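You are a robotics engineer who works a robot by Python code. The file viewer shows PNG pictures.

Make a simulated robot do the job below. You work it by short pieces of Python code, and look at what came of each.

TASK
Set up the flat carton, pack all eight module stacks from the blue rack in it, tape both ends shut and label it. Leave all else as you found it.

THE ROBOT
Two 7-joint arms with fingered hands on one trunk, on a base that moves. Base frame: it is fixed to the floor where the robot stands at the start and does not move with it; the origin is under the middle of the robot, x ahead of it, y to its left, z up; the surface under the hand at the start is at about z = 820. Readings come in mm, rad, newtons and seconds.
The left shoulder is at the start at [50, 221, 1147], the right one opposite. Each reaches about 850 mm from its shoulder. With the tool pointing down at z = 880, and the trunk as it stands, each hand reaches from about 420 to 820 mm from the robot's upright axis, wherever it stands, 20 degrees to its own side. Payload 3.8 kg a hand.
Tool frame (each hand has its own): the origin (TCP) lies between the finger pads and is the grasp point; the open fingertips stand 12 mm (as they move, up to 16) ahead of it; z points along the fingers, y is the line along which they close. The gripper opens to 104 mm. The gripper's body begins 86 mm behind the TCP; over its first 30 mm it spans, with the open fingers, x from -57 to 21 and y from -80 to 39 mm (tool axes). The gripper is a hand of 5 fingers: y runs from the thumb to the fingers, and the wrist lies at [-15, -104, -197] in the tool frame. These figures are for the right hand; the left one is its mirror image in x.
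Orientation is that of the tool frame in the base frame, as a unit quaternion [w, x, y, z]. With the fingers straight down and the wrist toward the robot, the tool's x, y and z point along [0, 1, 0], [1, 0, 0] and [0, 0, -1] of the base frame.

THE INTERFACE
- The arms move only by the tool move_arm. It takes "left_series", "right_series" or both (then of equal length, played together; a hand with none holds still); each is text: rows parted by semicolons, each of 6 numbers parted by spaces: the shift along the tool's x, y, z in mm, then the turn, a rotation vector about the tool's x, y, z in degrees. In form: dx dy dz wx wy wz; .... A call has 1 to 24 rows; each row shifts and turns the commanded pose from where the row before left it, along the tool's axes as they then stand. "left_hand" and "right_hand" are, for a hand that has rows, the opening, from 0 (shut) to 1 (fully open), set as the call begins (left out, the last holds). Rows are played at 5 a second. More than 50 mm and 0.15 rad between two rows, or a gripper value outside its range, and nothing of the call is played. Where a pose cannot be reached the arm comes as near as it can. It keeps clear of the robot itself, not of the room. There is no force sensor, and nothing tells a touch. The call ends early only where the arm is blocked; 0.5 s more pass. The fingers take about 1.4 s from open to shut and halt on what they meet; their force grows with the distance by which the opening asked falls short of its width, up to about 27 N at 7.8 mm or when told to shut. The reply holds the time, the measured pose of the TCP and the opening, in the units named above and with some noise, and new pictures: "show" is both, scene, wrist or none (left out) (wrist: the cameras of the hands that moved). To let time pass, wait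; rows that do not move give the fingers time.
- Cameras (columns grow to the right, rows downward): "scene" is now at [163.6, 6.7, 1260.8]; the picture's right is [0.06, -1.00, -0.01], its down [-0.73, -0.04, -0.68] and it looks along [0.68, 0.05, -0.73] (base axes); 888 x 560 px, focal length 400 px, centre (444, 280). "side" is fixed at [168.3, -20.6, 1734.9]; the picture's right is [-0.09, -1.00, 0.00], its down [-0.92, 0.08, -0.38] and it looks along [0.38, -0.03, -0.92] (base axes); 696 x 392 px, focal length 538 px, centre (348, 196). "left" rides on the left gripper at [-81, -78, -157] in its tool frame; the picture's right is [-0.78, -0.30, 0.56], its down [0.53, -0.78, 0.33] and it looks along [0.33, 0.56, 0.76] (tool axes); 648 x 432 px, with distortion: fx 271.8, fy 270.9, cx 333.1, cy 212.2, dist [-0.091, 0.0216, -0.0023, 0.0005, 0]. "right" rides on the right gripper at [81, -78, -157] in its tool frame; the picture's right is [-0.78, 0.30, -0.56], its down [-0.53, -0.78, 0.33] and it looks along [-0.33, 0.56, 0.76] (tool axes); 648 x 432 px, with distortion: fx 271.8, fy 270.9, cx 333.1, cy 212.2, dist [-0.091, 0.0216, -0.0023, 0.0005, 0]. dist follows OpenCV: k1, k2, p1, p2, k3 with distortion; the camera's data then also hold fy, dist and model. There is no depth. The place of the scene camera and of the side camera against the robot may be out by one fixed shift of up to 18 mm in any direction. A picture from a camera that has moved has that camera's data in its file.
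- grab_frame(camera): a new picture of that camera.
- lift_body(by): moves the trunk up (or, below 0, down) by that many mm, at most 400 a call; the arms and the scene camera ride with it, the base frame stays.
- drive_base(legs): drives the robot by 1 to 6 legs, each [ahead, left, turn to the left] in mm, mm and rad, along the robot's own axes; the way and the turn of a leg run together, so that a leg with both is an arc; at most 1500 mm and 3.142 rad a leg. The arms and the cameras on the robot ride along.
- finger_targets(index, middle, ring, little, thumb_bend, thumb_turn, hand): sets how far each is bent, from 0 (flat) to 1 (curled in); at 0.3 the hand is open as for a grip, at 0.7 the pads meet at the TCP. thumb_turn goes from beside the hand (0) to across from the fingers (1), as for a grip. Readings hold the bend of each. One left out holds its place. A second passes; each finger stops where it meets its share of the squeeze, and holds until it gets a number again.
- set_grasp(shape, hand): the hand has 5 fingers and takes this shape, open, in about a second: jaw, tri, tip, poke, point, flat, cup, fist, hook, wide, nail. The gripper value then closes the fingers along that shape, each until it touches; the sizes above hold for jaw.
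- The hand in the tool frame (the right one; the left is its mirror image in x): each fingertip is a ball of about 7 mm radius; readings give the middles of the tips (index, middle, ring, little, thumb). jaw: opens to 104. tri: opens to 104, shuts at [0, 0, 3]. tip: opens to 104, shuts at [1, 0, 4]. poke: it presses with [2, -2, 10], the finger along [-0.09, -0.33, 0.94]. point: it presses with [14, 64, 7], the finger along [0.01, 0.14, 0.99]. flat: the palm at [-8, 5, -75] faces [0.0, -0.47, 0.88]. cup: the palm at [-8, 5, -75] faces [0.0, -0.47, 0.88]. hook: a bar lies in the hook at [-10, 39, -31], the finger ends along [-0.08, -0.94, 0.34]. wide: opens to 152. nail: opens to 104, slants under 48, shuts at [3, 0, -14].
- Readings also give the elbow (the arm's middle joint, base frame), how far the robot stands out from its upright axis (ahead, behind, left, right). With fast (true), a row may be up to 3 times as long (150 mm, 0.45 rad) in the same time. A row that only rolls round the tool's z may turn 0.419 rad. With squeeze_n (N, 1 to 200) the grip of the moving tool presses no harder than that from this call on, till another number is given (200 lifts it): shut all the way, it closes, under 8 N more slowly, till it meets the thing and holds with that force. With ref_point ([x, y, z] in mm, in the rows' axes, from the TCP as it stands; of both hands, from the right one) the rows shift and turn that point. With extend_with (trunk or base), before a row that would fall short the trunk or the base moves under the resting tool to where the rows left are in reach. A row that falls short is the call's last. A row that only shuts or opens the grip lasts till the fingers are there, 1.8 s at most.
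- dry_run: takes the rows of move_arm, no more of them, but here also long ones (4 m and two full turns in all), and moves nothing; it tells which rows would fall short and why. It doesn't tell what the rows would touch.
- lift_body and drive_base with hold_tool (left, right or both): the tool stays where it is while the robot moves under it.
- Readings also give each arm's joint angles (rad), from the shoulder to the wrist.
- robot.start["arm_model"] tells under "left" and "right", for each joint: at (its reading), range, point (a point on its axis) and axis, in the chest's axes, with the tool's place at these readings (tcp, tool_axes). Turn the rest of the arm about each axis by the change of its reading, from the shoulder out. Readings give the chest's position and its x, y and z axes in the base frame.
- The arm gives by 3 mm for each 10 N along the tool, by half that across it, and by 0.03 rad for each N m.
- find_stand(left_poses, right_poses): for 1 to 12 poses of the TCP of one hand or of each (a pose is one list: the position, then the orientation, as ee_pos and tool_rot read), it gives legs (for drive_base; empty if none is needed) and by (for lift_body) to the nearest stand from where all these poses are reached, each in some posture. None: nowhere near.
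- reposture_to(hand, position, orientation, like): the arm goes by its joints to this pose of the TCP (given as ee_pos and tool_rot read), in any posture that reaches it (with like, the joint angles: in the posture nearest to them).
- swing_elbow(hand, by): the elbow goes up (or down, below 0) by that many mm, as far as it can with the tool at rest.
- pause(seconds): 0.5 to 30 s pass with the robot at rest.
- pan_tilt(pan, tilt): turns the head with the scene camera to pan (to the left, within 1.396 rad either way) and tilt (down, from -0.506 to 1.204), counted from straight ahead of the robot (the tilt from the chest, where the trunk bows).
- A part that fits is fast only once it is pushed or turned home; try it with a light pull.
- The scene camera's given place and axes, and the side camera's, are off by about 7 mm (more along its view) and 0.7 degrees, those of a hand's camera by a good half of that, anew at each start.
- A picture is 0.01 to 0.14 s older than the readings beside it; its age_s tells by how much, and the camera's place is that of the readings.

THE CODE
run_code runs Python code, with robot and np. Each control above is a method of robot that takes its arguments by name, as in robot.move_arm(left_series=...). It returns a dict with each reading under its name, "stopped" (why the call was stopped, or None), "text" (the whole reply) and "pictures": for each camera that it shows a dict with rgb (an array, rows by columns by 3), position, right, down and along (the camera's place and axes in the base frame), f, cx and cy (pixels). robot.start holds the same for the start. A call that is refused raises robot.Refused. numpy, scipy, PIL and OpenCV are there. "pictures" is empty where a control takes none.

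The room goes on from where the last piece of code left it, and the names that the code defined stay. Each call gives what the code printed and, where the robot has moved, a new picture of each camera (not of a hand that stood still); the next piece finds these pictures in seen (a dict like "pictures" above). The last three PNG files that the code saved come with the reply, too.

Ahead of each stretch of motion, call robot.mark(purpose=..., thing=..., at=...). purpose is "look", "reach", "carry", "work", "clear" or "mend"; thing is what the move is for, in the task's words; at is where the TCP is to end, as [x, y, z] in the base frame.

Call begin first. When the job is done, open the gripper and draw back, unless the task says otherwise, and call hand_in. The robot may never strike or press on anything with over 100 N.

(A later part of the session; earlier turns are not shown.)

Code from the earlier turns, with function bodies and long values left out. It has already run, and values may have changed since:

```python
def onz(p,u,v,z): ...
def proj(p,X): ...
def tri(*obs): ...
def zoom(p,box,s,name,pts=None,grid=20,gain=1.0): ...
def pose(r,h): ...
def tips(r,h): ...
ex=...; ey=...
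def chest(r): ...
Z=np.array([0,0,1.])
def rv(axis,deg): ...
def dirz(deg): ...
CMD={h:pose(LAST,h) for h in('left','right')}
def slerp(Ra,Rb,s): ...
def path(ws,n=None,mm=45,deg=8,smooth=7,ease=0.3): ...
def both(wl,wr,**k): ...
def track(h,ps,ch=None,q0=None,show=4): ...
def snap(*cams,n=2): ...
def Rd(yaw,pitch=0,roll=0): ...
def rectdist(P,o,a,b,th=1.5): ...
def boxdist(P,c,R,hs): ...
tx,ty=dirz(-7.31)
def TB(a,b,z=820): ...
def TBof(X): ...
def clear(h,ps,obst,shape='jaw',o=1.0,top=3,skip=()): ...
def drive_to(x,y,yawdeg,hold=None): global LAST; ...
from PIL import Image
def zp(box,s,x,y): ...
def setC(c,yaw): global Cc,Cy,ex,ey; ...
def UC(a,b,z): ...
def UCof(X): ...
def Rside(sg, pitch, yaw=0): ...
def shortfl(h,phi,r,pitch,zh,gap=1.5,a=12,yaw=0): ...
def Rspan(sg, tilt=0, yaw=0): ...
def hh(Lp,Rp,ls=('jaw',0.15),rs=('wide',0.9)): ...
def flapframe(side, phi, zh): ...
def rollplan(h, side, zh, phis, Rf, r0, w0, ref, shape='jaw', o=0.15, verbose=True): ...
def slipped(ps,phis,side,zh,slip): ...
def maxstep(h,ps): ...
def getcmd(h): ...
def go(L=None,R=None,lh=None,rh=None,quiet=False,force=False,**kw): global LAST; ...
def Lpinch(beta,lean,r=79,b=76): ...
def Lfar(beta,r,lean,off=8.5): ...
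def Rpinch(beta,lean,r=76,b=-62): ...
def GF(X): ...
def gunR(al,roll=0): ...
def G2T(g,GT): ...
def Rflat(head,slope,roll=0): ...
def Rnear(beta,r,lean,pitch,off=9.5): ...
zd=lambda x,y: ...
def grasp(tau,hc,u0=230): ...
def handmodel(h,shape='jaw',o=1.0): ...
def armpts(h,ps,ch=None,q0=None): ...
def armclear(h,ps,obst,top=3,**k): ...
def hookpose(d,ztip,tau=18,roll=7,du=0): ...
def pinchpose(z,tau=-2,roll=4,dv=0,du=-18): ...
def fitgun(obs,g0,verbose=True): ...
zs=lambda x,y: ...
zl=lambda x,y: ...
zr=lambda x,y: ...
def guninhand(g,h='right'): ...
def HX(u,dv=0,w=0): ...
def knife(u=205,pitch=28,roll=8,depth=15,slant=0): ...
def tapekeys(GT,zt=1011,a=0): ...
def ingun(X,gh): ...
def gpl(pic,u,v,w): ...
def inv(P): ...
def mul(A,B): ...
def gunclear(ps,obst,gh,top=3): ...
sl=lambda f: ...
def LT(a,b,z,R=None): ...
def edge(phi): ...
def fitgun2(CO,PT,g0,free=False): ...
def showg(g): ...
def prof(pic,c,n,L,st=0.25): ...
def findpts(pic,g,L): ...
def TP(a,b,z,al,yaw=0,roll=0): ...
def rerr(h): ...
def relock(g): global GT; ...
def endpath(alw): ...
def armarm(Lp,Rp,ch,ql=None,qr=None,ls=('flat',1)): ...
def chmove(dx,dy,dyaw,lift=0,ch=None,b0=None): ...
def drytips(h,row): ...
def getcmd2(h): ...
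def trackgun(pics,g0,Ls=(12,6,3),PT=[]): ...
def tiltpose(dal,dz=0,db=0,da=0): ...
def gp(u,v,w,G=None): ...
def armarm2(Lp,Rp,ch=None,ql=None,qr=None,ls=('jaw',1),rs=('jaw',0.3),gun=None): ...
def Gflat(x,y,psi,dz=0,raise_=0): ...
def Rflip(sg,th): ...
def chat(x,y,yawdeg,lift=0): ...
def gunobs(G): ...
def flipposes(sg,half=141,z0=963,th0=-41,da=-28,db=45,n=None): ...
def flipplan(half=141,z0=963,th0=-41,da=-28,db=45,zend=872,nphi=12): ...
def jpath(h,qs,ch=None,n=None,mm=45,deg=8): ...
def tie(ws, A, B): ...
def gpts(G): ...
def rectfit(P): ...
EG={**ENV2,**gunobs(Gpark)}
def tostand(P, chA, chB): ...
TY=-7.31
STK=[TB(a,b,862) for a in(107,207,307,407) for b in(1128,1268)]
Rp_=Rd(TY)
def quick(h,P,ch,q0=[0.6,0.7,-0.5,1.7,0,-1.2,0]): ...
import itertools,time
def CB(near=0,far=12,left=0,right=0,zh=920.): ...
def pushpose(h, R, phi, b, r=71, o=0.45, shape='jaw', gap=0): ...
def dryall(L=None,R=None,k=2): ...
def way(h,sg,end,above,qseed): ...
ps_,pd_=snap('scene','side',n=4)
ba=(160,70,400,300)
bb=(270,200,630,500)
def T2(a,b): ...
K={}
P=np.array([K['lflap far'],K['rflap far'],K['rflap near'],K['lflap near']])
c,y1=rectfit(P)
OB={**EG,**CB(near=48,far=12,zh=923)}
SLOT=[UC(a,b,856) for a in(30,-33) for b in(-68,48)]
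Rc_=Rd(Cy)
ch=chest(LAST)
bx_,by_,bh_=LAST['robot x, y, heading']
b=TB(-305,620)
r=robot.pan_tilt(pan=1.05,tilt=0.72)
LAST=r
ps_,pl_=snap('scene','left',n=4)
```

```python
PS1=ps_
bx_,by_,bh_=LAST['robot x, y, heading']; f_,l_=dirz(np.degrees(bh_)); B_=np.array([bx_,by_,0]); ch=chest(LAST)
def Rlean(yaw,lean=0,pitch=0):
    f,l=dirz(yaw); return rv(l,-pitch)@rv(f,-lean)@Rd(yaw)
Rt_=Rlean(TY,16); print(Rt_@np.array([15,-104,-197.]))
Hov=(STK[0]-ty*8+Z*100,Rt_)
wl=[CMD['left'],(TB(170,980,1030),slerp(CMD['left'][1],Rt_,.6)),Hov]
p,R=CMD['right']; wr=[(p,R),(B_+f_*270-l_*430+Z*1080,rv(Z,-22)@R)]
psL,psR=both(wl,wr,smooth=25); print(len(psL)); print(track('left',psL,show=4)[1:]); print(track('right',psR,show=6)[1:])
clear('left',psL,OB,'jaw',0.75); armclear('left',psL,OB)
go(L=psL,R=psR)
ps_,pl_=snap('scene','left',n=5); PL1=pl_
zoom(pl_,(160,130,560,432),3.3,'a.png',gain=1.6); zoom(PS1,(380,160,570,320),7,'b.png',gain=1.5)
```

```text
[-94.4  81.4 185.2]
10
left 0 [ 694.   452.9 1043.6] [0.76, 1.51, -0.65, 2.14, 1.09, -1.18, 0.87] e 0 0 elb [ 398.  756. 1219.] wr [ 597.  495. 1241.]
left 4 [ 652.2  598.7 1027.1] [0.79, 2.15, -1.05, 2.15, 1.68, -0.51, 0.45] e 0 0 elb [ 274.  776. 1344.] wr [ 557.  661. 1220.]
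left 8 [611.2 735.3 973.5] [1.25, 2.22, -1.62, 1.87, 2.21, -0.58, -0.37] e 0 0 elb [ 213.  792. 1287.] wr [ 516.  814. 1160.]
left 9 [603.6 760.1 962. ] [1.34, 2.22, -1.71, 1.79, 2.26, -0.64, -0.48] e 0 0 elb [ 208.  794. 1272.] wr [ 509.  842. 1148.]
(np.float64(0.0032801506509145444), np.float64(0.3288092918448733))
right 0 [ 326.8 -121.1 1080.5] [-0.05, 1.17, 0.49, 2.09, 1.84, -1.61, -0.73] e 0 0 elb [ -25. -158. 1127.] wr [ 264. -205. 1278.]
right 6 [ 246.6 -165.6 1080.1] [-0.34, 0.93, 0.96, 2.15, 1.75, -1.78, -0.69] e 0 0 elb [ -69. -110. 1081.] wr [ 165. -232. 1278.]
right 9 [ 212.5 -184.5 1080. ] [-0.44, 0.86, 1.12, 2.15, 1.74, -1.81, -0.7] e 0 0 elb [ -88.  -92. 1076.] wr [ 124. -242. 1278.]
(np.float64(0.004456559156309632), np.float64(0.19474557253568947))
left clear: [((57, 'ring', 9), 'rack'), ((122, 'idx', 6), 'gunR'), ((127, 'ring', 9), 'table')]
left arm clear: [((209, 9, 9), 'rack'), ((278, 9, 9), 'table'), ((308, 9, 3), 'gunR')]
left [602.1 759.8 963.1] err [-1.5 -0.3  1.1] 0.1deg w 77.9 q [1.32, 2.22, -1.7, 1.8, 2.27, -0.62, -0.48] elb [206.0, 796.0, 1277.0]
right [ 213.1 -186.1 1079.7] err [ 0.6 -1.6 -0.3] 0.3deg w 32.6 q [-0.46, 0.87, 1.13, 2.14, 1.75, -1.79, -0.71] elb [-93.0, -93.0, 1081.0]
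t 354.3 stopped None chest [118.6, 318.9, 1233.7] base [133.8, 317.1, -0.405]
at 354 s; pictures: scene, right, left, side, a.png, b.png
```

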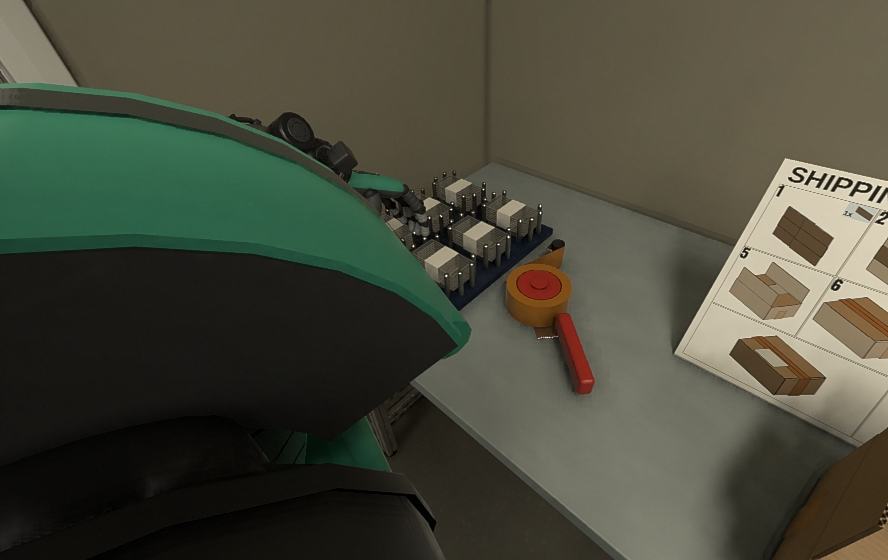

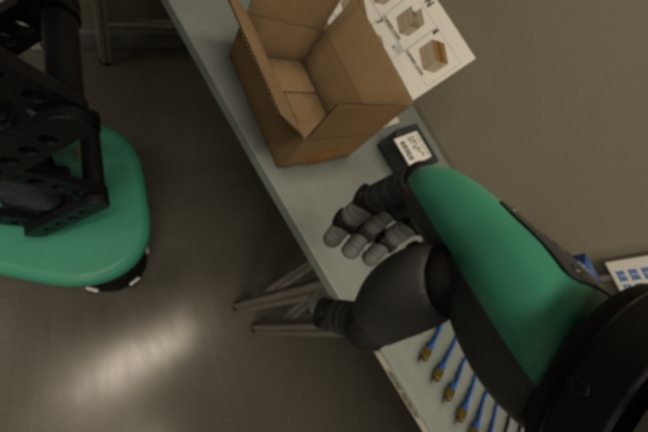

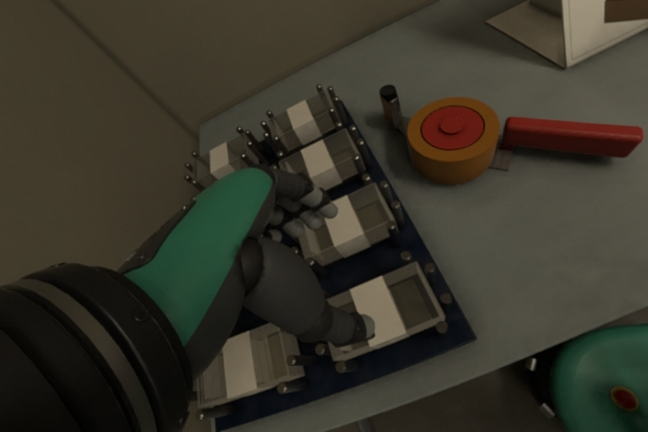

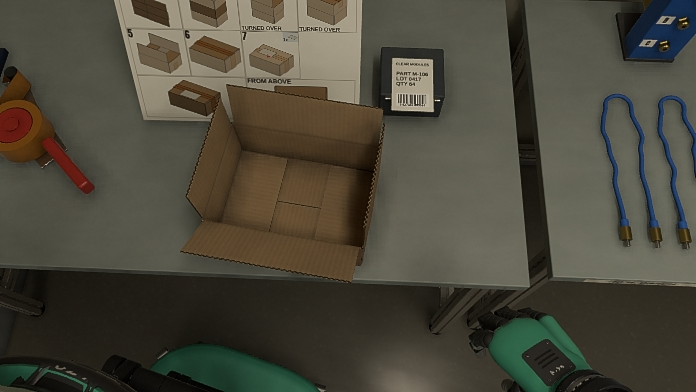

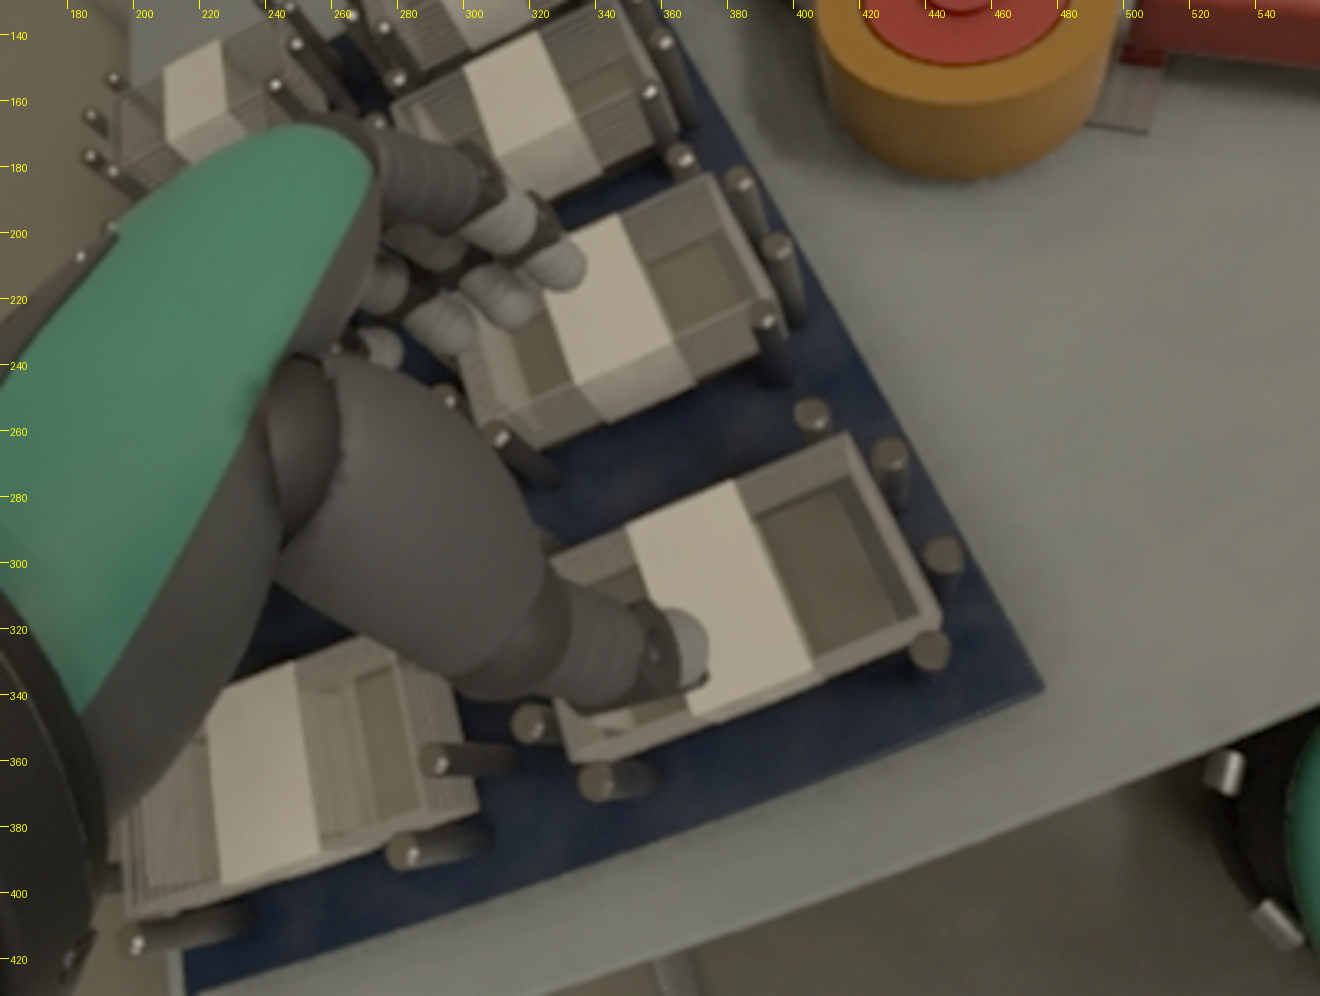

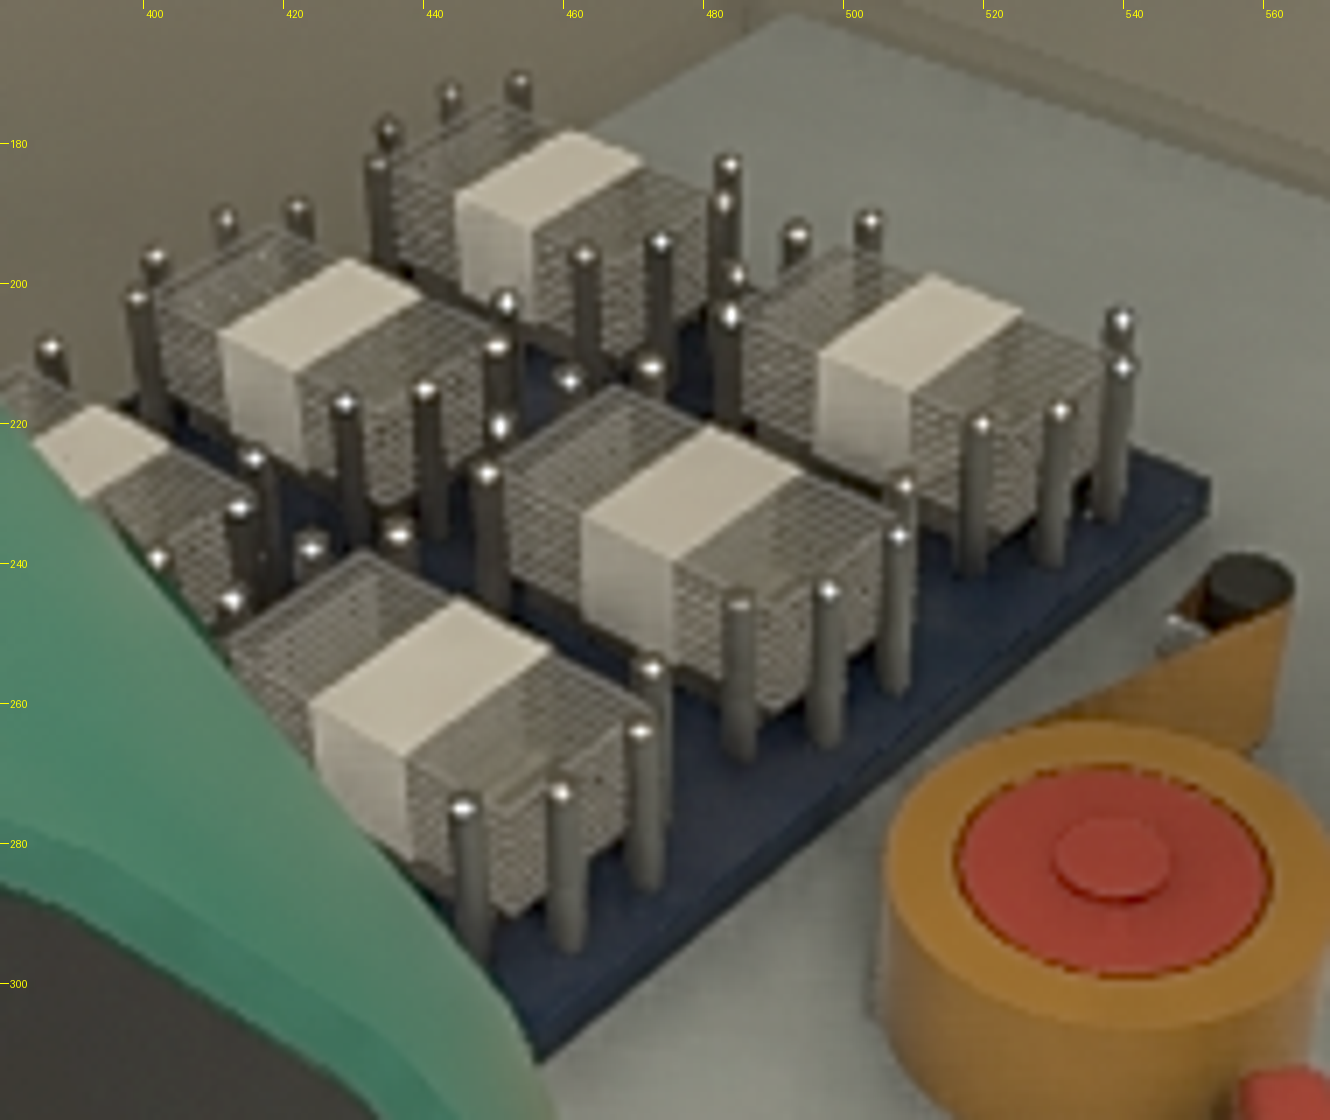

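```python
ba=(160,130,560,432); bb=(380,160,570,320)
def T2(a,b): return tri((PL1,*zp(ba,3.3,*a)),(PS1,*zp(bb,7,*b)))
for nm,a,b in(('r2 FR',(620,215),(550,650)),('r2 NR',(672,343),(405,752)),('r2 NL',(578,382),(313,703)),('r2 NRbot',(697,383),(412,862)),('pinFR',(680,158),(652,672)),('pinE1',(740,182),(640,737)),('pinE2',(778,247),(561,798)),('pinNR',(764,312),(463,811)),('r3 FL',(466,66),(708,427)),('r3 FR',(538,32),(800,470)),('r3 NR',(573,122),(672,557)),('r3 NL',(503,155),(583,512)),('r3 NRbot',(602,172),(674,668))):
    X,e=T2(a,b); print(nm,TBof(X)[0].round(1),np.round(e,1))
for z in(872,876):
    print(z,'s0 band',[TBof(onz(PL1,*zp(ba,3.3,x,y),z))[0][:2].round(1).tolist() for x,y in((626,527),(735,480),(812,667),(693,715))],'corners',[TBof(onz(PL1,*zp(ba,3.3,x,y),z))[0][:2].round(1).tolist() for x,y in((548,560),(850,432),(942,618),(572,762))])
    print(z,'s1 band',[TBof(onz(PL1,*zp(ba,3.3,x,y),z))[0][:2].round(1).tolist() for x,y in((203,700),(295,661),(320,850),(221,886))])
    print(z,'s2 band',[TBof(onz(PL1,*zp(ba,3.3,x,y),z))[0][:2].round(1).tolist() for x,y in((620,215),(672,343),(578,382))])
print('pins',[TBof(onz(PL1,*zp(ba,3.3,x,y),882))[0][:2].round(1).tolist() for x,y in((812,415),(890,455),(943,553),(930,650),(598,781),(531,722))])
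print('rack corner',TBof(onz(PL1,*zp(ba,3.3,1045,688),831)))
```

```text
r2 FR [ 212.5 1097.4  883.6] [1. 1.]
r2 NR [ 158.3 1098.3  883.4] [1.6 1.6]
r2 NL [ 158.8 1131.7  882.2] [0.6 0.6]
r2 NRbot [ 157.4 1097.7  847.2] [0.6 0.6]
pinFR [ 222.1 1069.8  885.2] [0.3 0.3]
pinE1 [ 201.4 1055.4  884.9] [0.1 0.1]
pinE2 [ 171.4 1054.8  885.2] [0.1 0.1]
pinNR [ 151.  1068.5  887.2] [0.2 0.2]
r3 FL [ 318.1 1132.2  883.3] [0.2 0.2]
r3 FR [ 317.8 1098.4  883. ] [0.5 0.5]
r3 NR [ 264.  1099.8  882.5] [1.2 1.2]
r3 NL [ 261.  1129.6  885.8] [1.1 1.1]
r3 NRbot [ 263.9 1098.9  845.4] [0.1 0.1]
872 s0 band [[110.5, 1134.6], [110.7, 1098.1], [53.5, 1098.9], [53.2, 1134.4]] corners [[110.3, 1161.4], [110.2, 1060.7], [52.5, 1061.7], [53.0, 1171.7]]
872 s1 band [[109.8, 1291.1], [110.7, 1254.1], [53.5, 1254.9], [52.9, 1290.8]]
872 s2 band [[219.8, 1098.0], [162.5, 1099.2], [163.5, 1133.6]]
876 s0 band [[109.2, 1133.9], [109.4, 1097.9], [53.1, 1098.8], [52.8, 1133.7]] corners [[109.0, 1160.3], [108.9, 1061.1], [52.1, 1062.1], [52.5, 1170.4]]
876 s1 band [[108.5, 1288.1], [109.4, 1251.6], [53.0, 1252.4], [52.4, 1287.8]]
876 s2 band [[216.9, 1097.9], [160.4, 1099.0], [161.4, 1132.9]]
pins [[116.3, 1069.2], [96.1, 1054.7], [66.2, 1054.6], [45.4, 1069.0], [45.1, 1163.0], [65.4, 1176.8]]
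rack corner [[  28.2 1040.4  831. ]]
at 354 s; pictures: none, as the robot has not moved
```

```python
ROW=(80,185,290.5,396); COL=(1115.2,1265.5)
def pickpose(i,lean=0,off=-12,pitch=0,depth=7):
    return (TB(ROW[i//2],COL[i%2]+off,883-depth),Rlean(TY,lean,pitch))
Pk=pickpose(0,17,-15)
go(L=path([CMD['left'],(Pk[0]+Z*45,Pk[1]),Pk],n=5,smooth=4),quiet=True)
print(pose(LAST,'left')[0]-Pk[0],[TBof(t)[0].round(1) for t in tips(LAST,'left')])
pl_=snap('left',n=2); zoom(pl_,(180,130,560,432),3.3,'a.png',gain=1.6)
```

```text
[-0.  -2.2  0.5] [array([ 126.1, 1090.9,  874.7]), array([ 126. , 1107.5,  869.4]), array([ 126.2, 1123.5,  868.1]), array([ 123.8, 1141.3,  876.9]), array([  33.8, 1097.2,  872.7])]
at 356 s; pictures: scene, left, side, a.png
```

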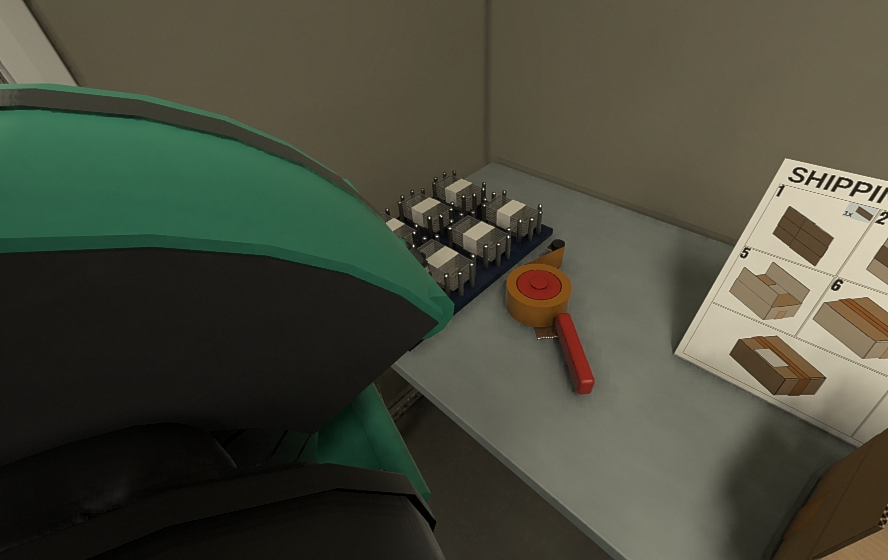

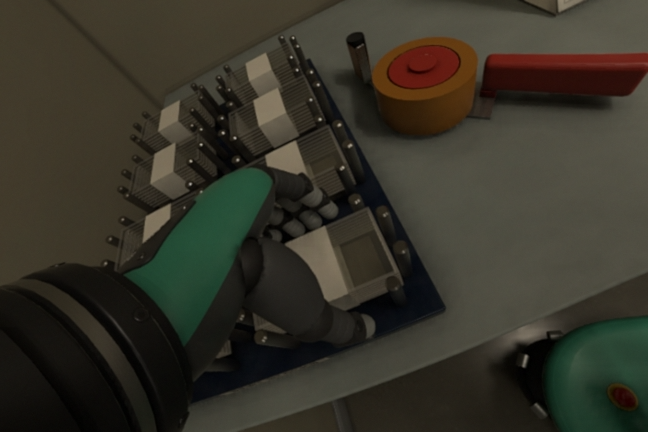

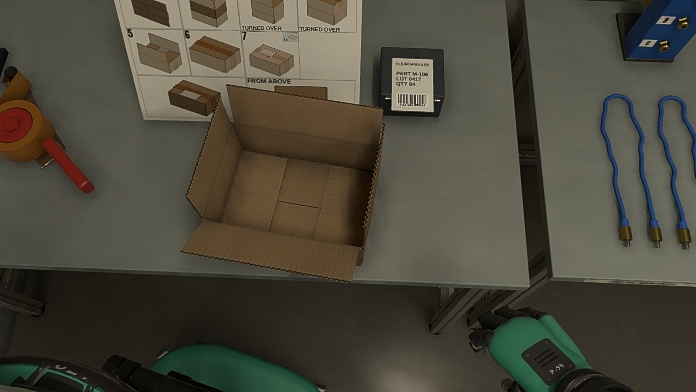

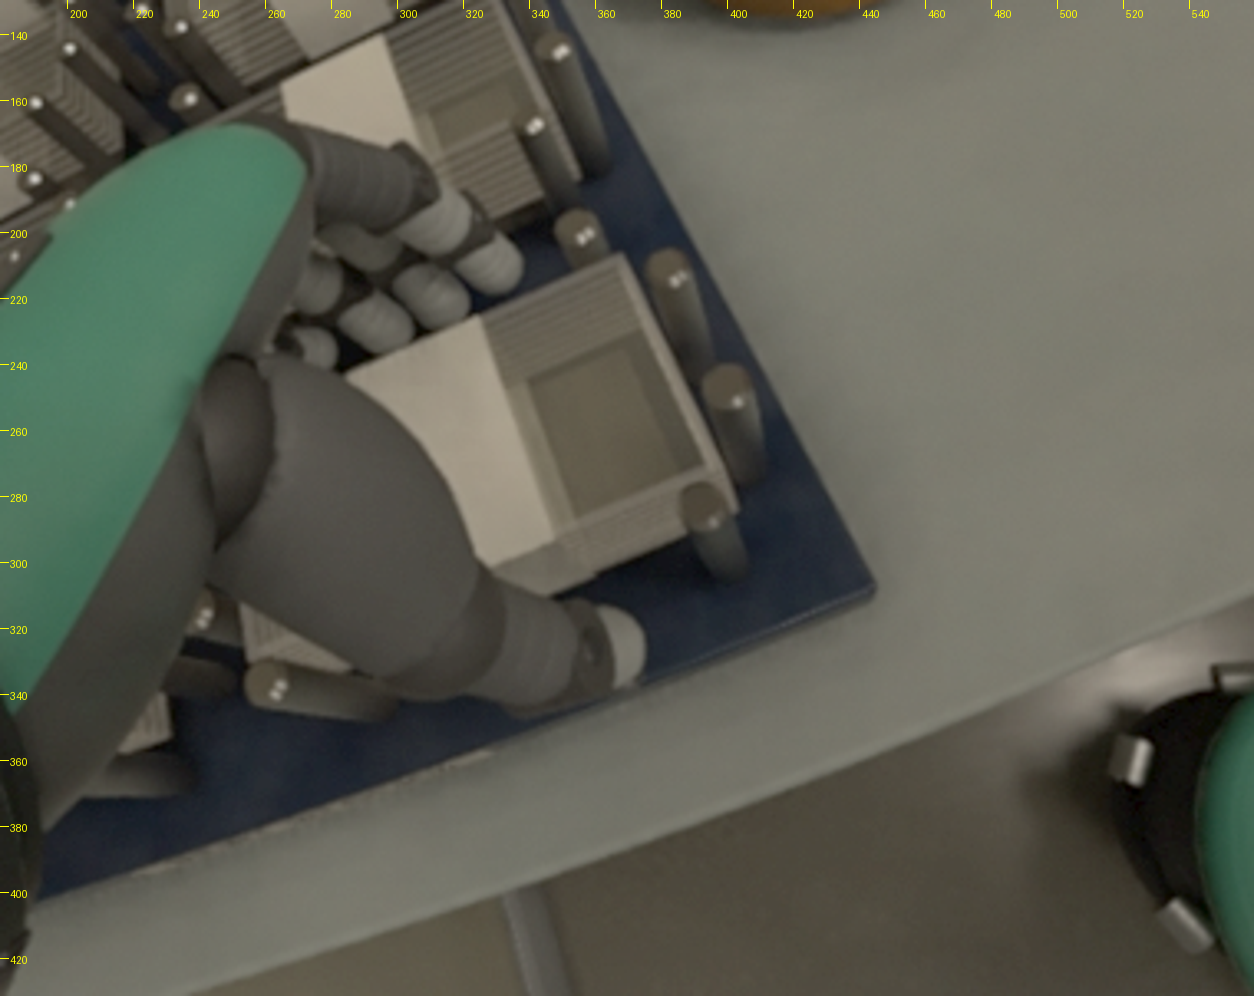

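```python
bc=(180,130,560,432)
for nm,a,b in(('bandFR',(735,480),(482,316)),('bandFL',(626,527),(345,375)),('bandNR',(812,667),(556,541)),('cornerFR',(850,432),(624,253))):
    X,e=tri((PL1,*zp(ba,3.3,*a)),(pl_,*zp(bc,3.3,*b))); print(nm,TBof(X)[0].round(1),np.round(e,1))
p,R=Pk[0]+ty*2,Pk[1]
go(L=[(p,R)],lh=0.0,squeeze_n=200,quiet=True)
print(LAST['left_width'],LAST['left_fingertips'],pose(LAST,'left')[0]-p)
robot.mark(purpose='carry',thing='module stack 1 into the carton',at=[float(x) for x in UC(28,-71,857)])
go(L=[(p+Z*z,R) for z in(8,28,56)])
print(LAST['left_width'],LAST['left_fingertips'])
pl_=snap('left',n=2); zoom(pl_,bc,3.3,'a.png',gain=1.6)
```

```text
bandFR [ 105.3 1096.6  889.3] [0.8 0.8]
bandFL [ 104.9 1130.5  890.5] [0.9 0.9]
bandNR [  52.1 1097.5  887.8] [0.8 0.8]
cornerFR [ 103.9 1062.1  891.7] [0.5 0.5]
64.7 [[-6.1, 38.5, 4.1], [10.9, 39.1, 4.1], [27.3, 41.6, 0.9], [42.7, 35.5, -10.8], [0.7, -40.8, 3.3]] [-0.3 -2.   1.7]
left [575.  744.  932.3] err [ 0.4 -1.9  0.3] 0.3deg w 44.5 q [1.37, 2.27, -1.82, 1.87, 2.27, -0.55, -0.53] elb [191.0, 796.0, 1268.0]
right [ 213.3 -185.7 1079.8] err [ 0.8 -1.2 -0.2] 0.4deg w 32.6 q [-0.46, 0.87, 1.13, 2.14, 1.75, -1.79, -0.7] elb [-93.0, -93.0, 1081.0]
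t 357.8 stopped None chest [118.6, 319.3, 1233.7] base [133.8, 317.1, -0.405]
44.5 [[-6.2, 30.9, 4.0], [10.4, 31.5, 4.5], [27.1, 31.4, -0.6], [43.1, 42.3, -12.1], [-1.5, -31.8, 3.1]]
at 358 s; pictures: scene, left, side, a.png
```

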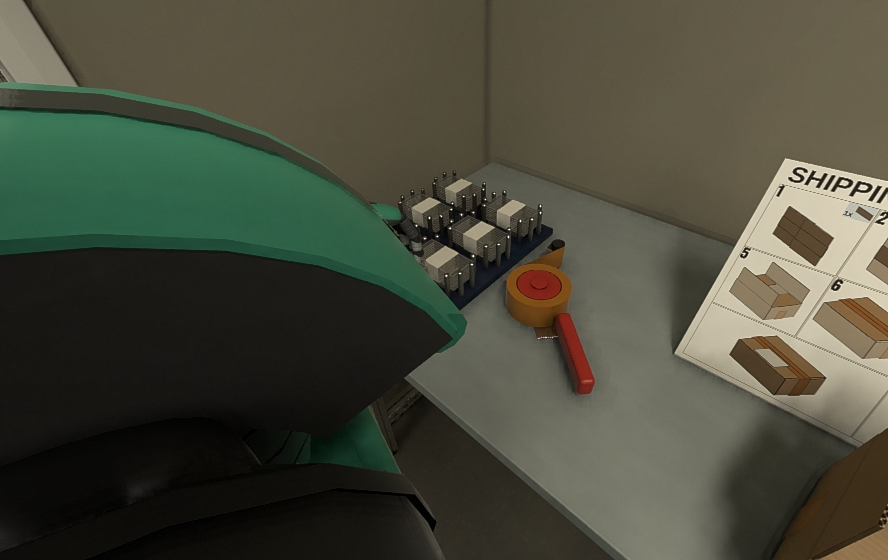

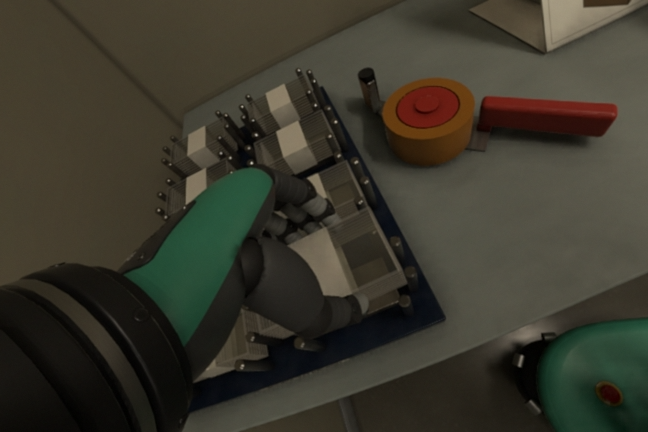

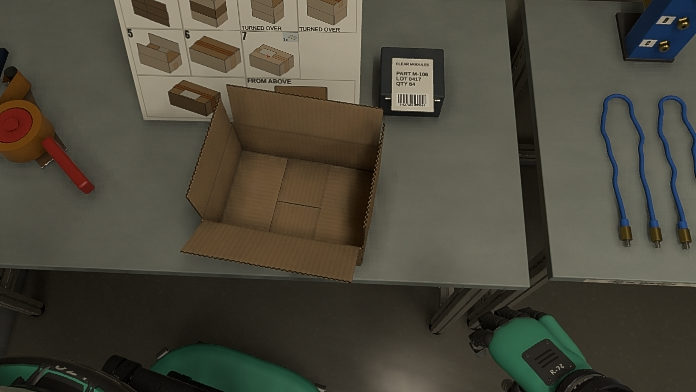

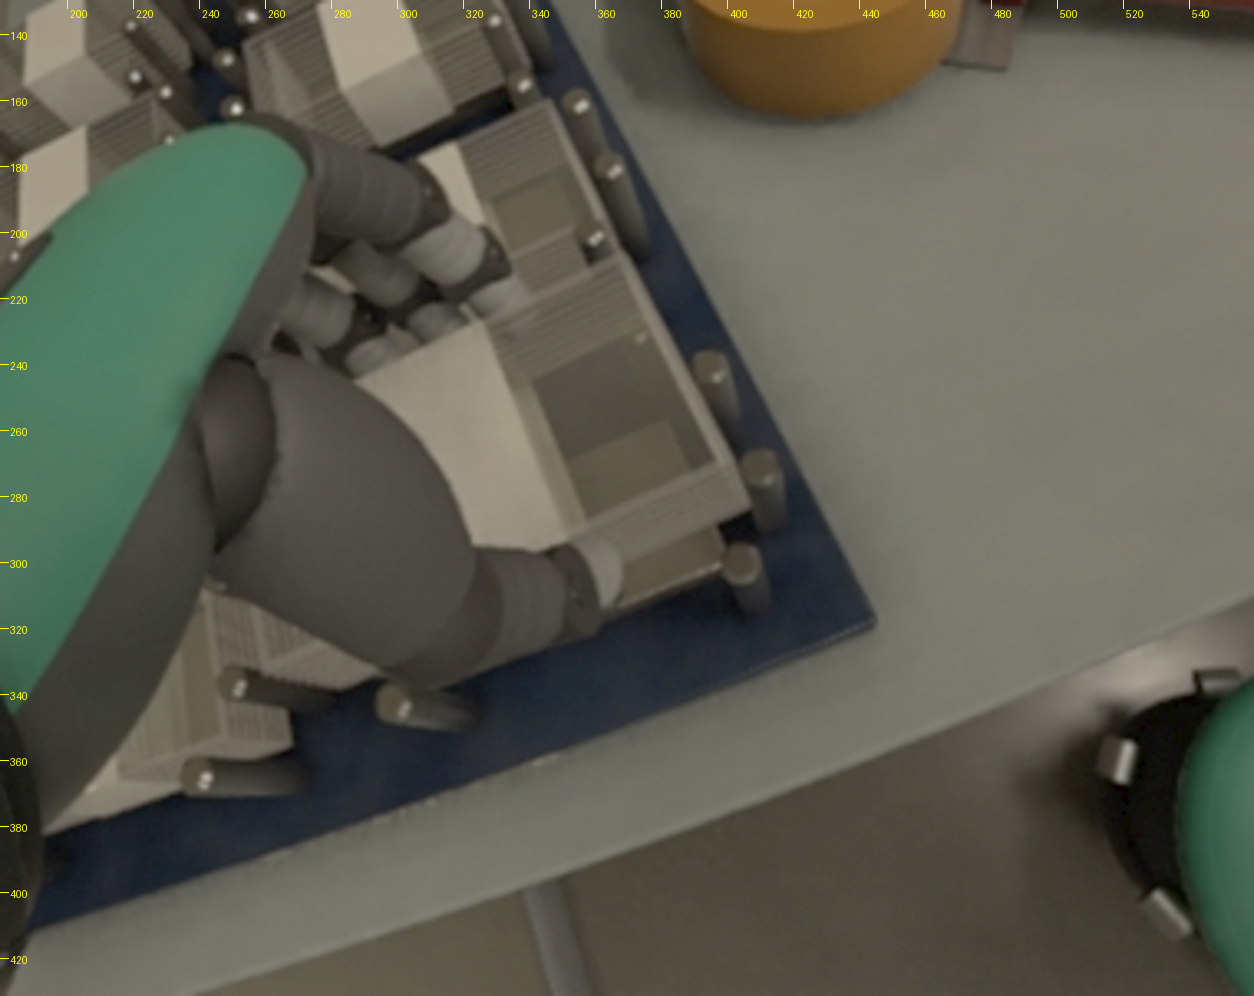

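```python
SP=np.array([[a,b,z] for a in(-27,0,27) for b in np.linspace(-53,53,7) for z in(-18.5,18.5)])
def stackrel(P,i):
    c=TB(ROW[i//2],COL[i%2],865.5); Rs=np.column_stack([tx,ty,Z]); return (P[1].T@(c-P[0]),P[1].T@Rs)
def stackclear(ps,rel,obst,top=3):
    res={}
    for i,P_ in enumerate(ps):
        G=mul(P_,rel); A=G[0]+SP@G[1].T
        for nm,ob in obst.items():
            d=(boxdist(A,*ob[1:]) if ob[0]=='box' else rectdist(A,*ob[1:]))
            if nm not in res or d.min()<res[nm][0]: res[nm]=(round(float(d.min())),i)
    print('stack clear:',sorted([(v,k) for k,v in res.items()])[:top])
def at_slot(rel,a,b,zb):
    return mul((UC(a,b,zb+18.5),np.column_stack([ex,ey,Z])),inv(rel))
rel=stackrel((Pk[0]+Z*1.2,Pk[1]),0)
def transit(rel,a,b,zend):
    P=at_slot(rel,a,b,zend); S=CMD['left']; ta,tb,_=TBof(S[0])[0]
    ws=[S,(S[0]+Z*25-ty*12,S[1]),(TB(170,(tb+640)/2,1025),slerp(S[1],P[1],.4)),at_slot(rel,25,215,1038),at_slot(rel,(25+a)/2,65 if b<0 else 75,1036)]
    ws+=[at_slot(rel,a*.75,b+8,960 if b<0 else 985),at_slot(rel,a-(4 if a>0 else 0),b,zend+40),P]
    return path(ws,smooth=12)
psL=transit(rel,28,-56,834); print(len(psL)); print(track('left',psL,show=4)[1:])
OB={**EG,**CB(near=48,far=12,zh=923)}
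stackclear(psL[1:],rel,OB); clear('left',psL+[at_slot(rel,28,-56,825)],OB,'jaw',0.56,top=4); armclear('left',psL,OB); armarm2(psL,[CMD['right']],ls=('jaw',.5)); dryall(psL)
```

```text
25
left 0 [575.6 729.2 952.9] [1.31, 2.29, -1.74, 1.94, 2.23, -0.55, -0.44] e 0 0 elb [ 186.  791. 1280.] wr [ 481.  814. 1137.]
left 4 [607.3 606.2 995. ] [0.95, 2.21, -1.34, 2.2, 1.91, -0.38, 0.19] e 0 0 elb [ 237.  783. 1332.] wr [ 515.  694. 1179.]
left 8 [ 630.1  453.7 1033.3] [0.65, 1.93, -0.77, 2.33, 1.31, -0.63, 1.06] e 0 0 elb [ 327.  776. 1312.] wr [ 542.  545. 1218.]
left 12 [ 615.8  283.9 1060.9] [0.8, 1.02, -0.62, 2.27, 0.89, -1.45, 1.2] e 0 0 elb [ 457.  676. 1124.] wr [ 532.  379. 1245.]
left 16 [ 580.9  117.4 1066. ] [1.1, 0.46, -0.97, 1.99, 0.63, -1.65, 1.37] e 0 0 elb [ 509.  511. 1108.] wr [ 499.  214. 1250.]
left 20 [543.2  -7.3 987.3] [1.12, 0.11, -1.21, 1.6, 0.43, -1.49, 1.5] e 0 0 elb [ 484.  409. 1096.] wr [ 461.   89. 1172.]
left 24 [545.3 -23.9 864.2] [0.99, 0.06, -1.34, 1.36, 0.29, -1.23, 1.57] e 0 0 elb [ 457.  402. 1061.] wr [ 463.   73. 1048.]
(np.float64(0.0034215542728676484), np.float64(0.16816075044594836))
stack clear: [((14, 23), 'table'), ((20, 23), 'rightW'), ((22, 21), 'rightF')]
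left clear: [((3, 'mid', 25), 'farW'), ((6, 'mid', 23), 'farF'), ((15, 'cam', 25), 'rightF'), ((20, 'ring', 25), 'table')]
left arm clear: [((14, 7, 24), 'leftF'), ((46, 6, 24), 'nearF'), ((74, 9, 24), 'nearW')]
arm-arm (208, 'cam', 'mid', 22)
every row is in reach
at 358 s; pictures: scene, side
```

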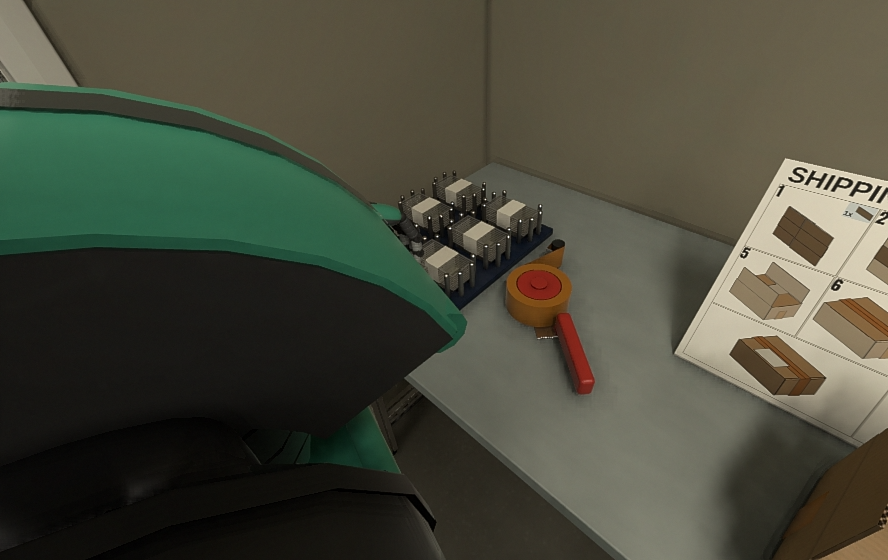

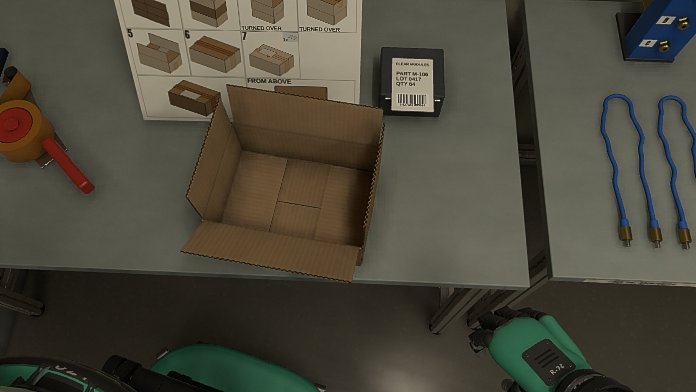

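```python
r=robot.pan_tilt(pan=-0.2,tilt=0.85); LAST=r
psL=transit(rel,28,-56,875)
go(L=psL)
print(LAST['left_elbow'],LAST['left_fingertips'])
fin=[at_slot(rel,28,-56,z) for z in(850,833,827,824.5)]
armclear('left',fin,OB); track('left',fin[-1:])
ps_,pl_,pd_=snap('scene','left','side',n=2)
G=mul(pose(LAST,'left'),rel); cp=[G[0]+G[1]@np.array([a,b,z]) for a in(-27,27) for b in(-53,53) for z in(-18.5,18.5)]
zoom(pl_,(180,100,560,400),3.3,'a.png',gain=1.8,pts=proj(pl_,cp+[UC(90.5,-129.5,826),UC(-90.5,-129.5,826)])); zoom(ps_,(280,120,640,420),3.4,'b.png',gain=1.4,pts=proj(ps_,cp))
```

```text
left [545.7 -27.6 908.7] err [ 0.4 -3.7  3.5] 0.4deg w 43.5 q [1.1, 0.08, -1.37, 1.43, 0.39, -1.29, 1.6] elb [475.0, 401.0, 1090.0]
right [ 213.3 -186.2 1079.5] err [ 0.8 -1.7 -0.5] 0.4deg w 32.6 q [-0.46, 0.87, 1.12, 2.14, 1.75, -1.79, -0.71] elb [-93.0, -93.0, 1081.0]
t 365.9 stopped None chest [120.2, 319.7, 1235.6] base [133.8, 317.1, -0.405]
[474.7, 400.9, 1090.4] [[-6.2, 30.9, 4.0], [10.4, 31.5, 4.5], [26.8, 30.8, -0.1], [43.1, 42.3, -12.1], [-0.8, -31.5, 3.0]]
left arm clear: [((10, 7, 3), 'leftF'), ((44, 9, 3), 'nearF'), ((65, 9, 3), 'nearW')]
left 0 [545.3 -23.9 854.7] [1.03, 0.06, -1.42, 1.34, 0.33, -1.19, 1.63] e 0 0 elb [ 464.  400. 1071.] wr [ 463.   73. 1039.]
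at 366 s; pictures: scene, left, side, a.png, b.png
```

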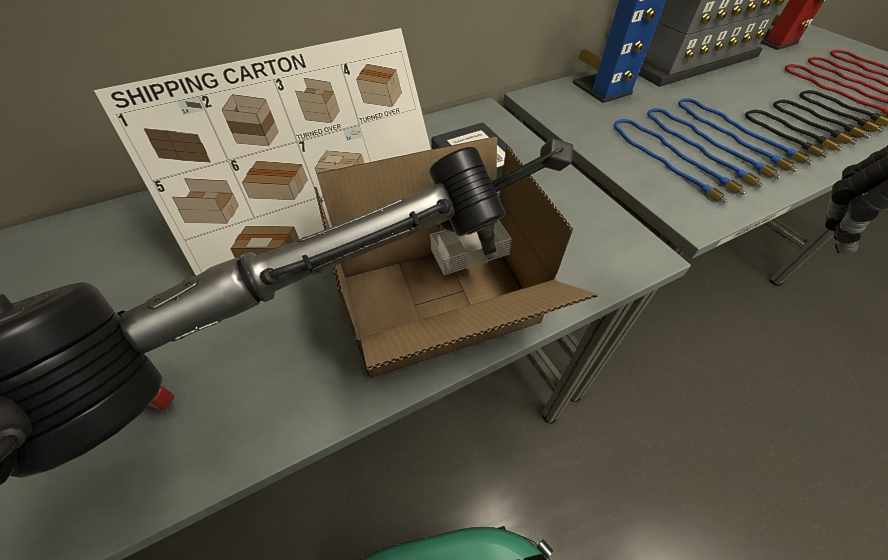

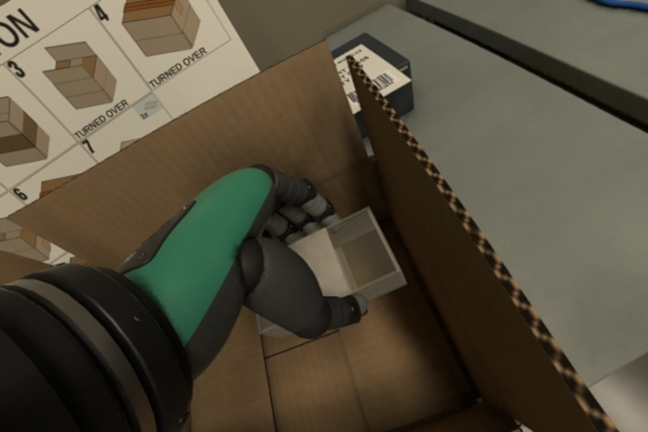

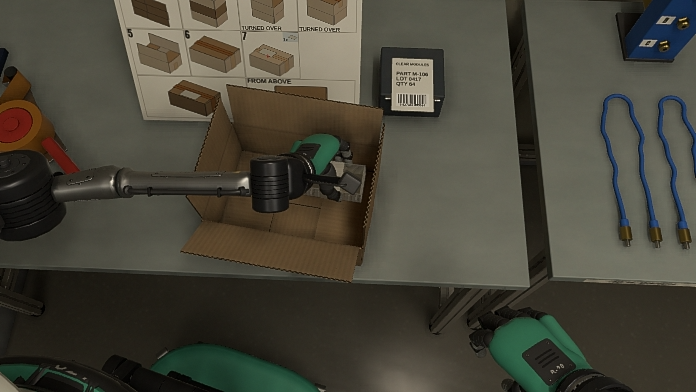

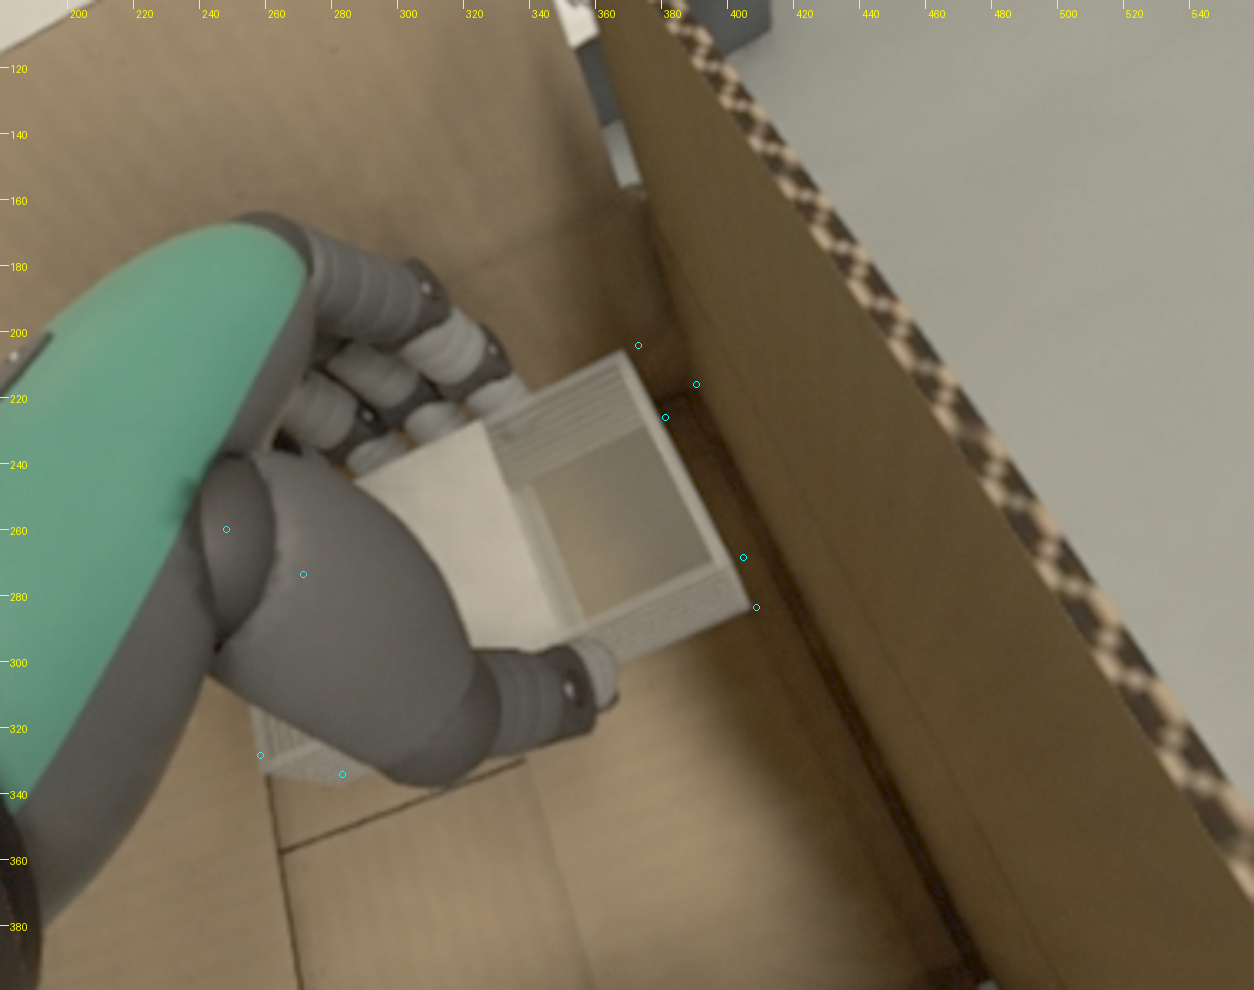

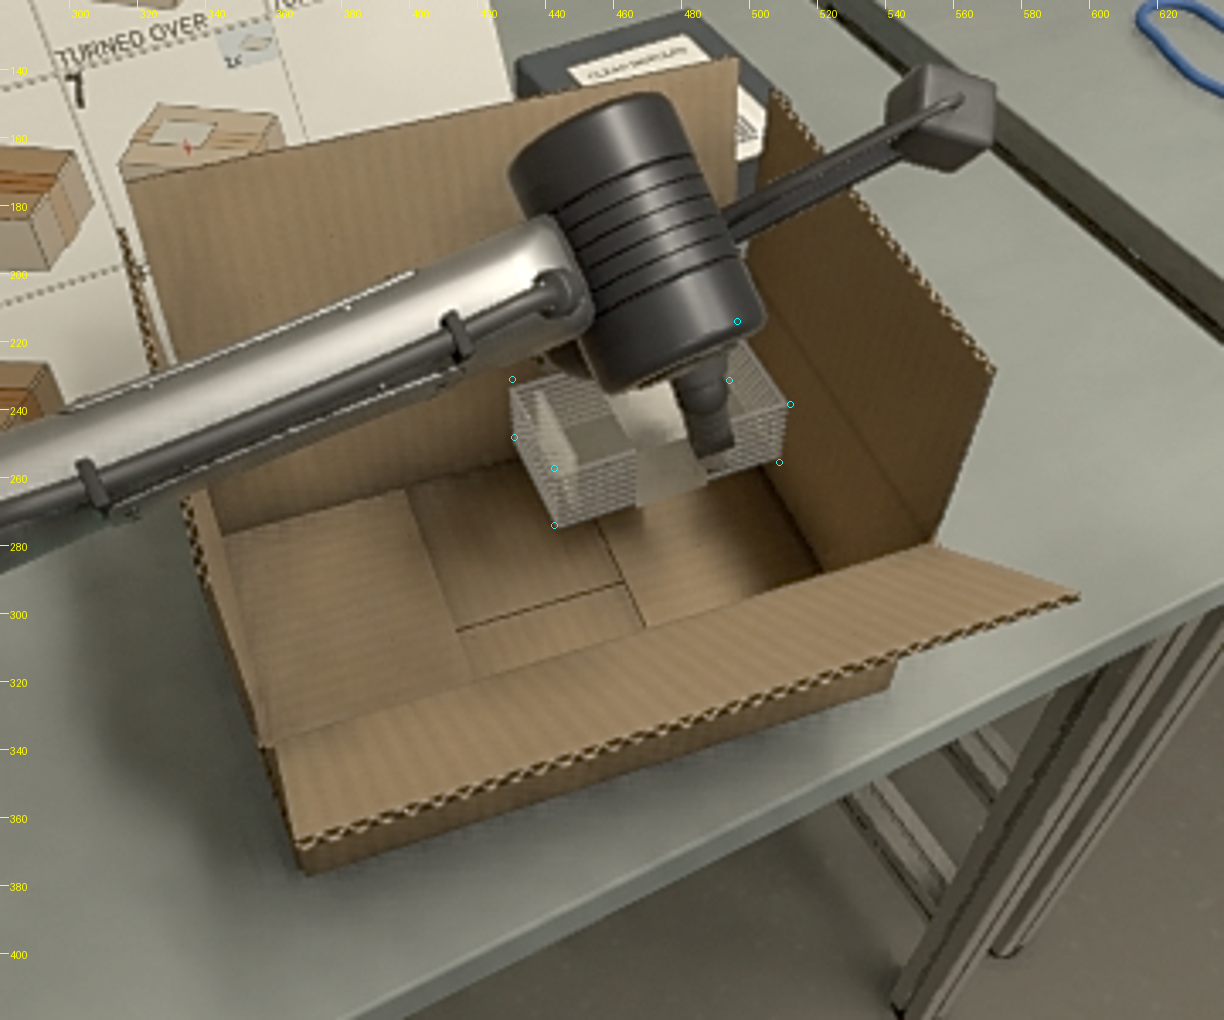

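```python
fin=[at_slot(rel,27,-54,z) for z in(851,833,826,823)]
go(L=fin,quiet=True); G=mul(pose(LAST,'left'),rel); print('stack at',UCof(G[0]),pose(LAST,'left')[0]-CMD['left'][0])
robot.mark(purpose='clear',thing='module stack 1',at=[float(x) for x in CMD['left'][0]+Z*200])
go(L=[CMD['left']],lh=0.6,quiet=True); print(LAST['left_width'],LAST['left_fingertips'],pose(LAST,'left')[0]-CMD['left'][0])
p,R=CMD['left']
go(L=[(p+Z*12,R),(p+Z*40-ex*3,R),(p+Z*80-ex*10+ey*8,R)],quiet=True)
ps_,pl_,pd_=snap('scene','left','side',n=2)
zoom(pl_,(180,100,560,400),3.3,'a.png',gain=1.8,pts=proj(pl_,[UC(27+a,-56+b,863) for a in(-27,27) for b in(-53,53)]+[UC(90.5,-129.5,826),UC(-90.5,-129.5,826)]))
```

```text
stack at [ 28.3 -54.3 845.1] [ 1.1 -0.6  3.6]
63.4 [[-5.3, 39.3, 3.7], [10.7, 37.5, 4.5], [26.9, 39.1, 0.3], [42.3, 46.3, -13.1], [-0.1, -39.6, 2.5]] [ 0.1 -0.8  2.8]
at 370 s; pictures: scene, left, side, a.png
```

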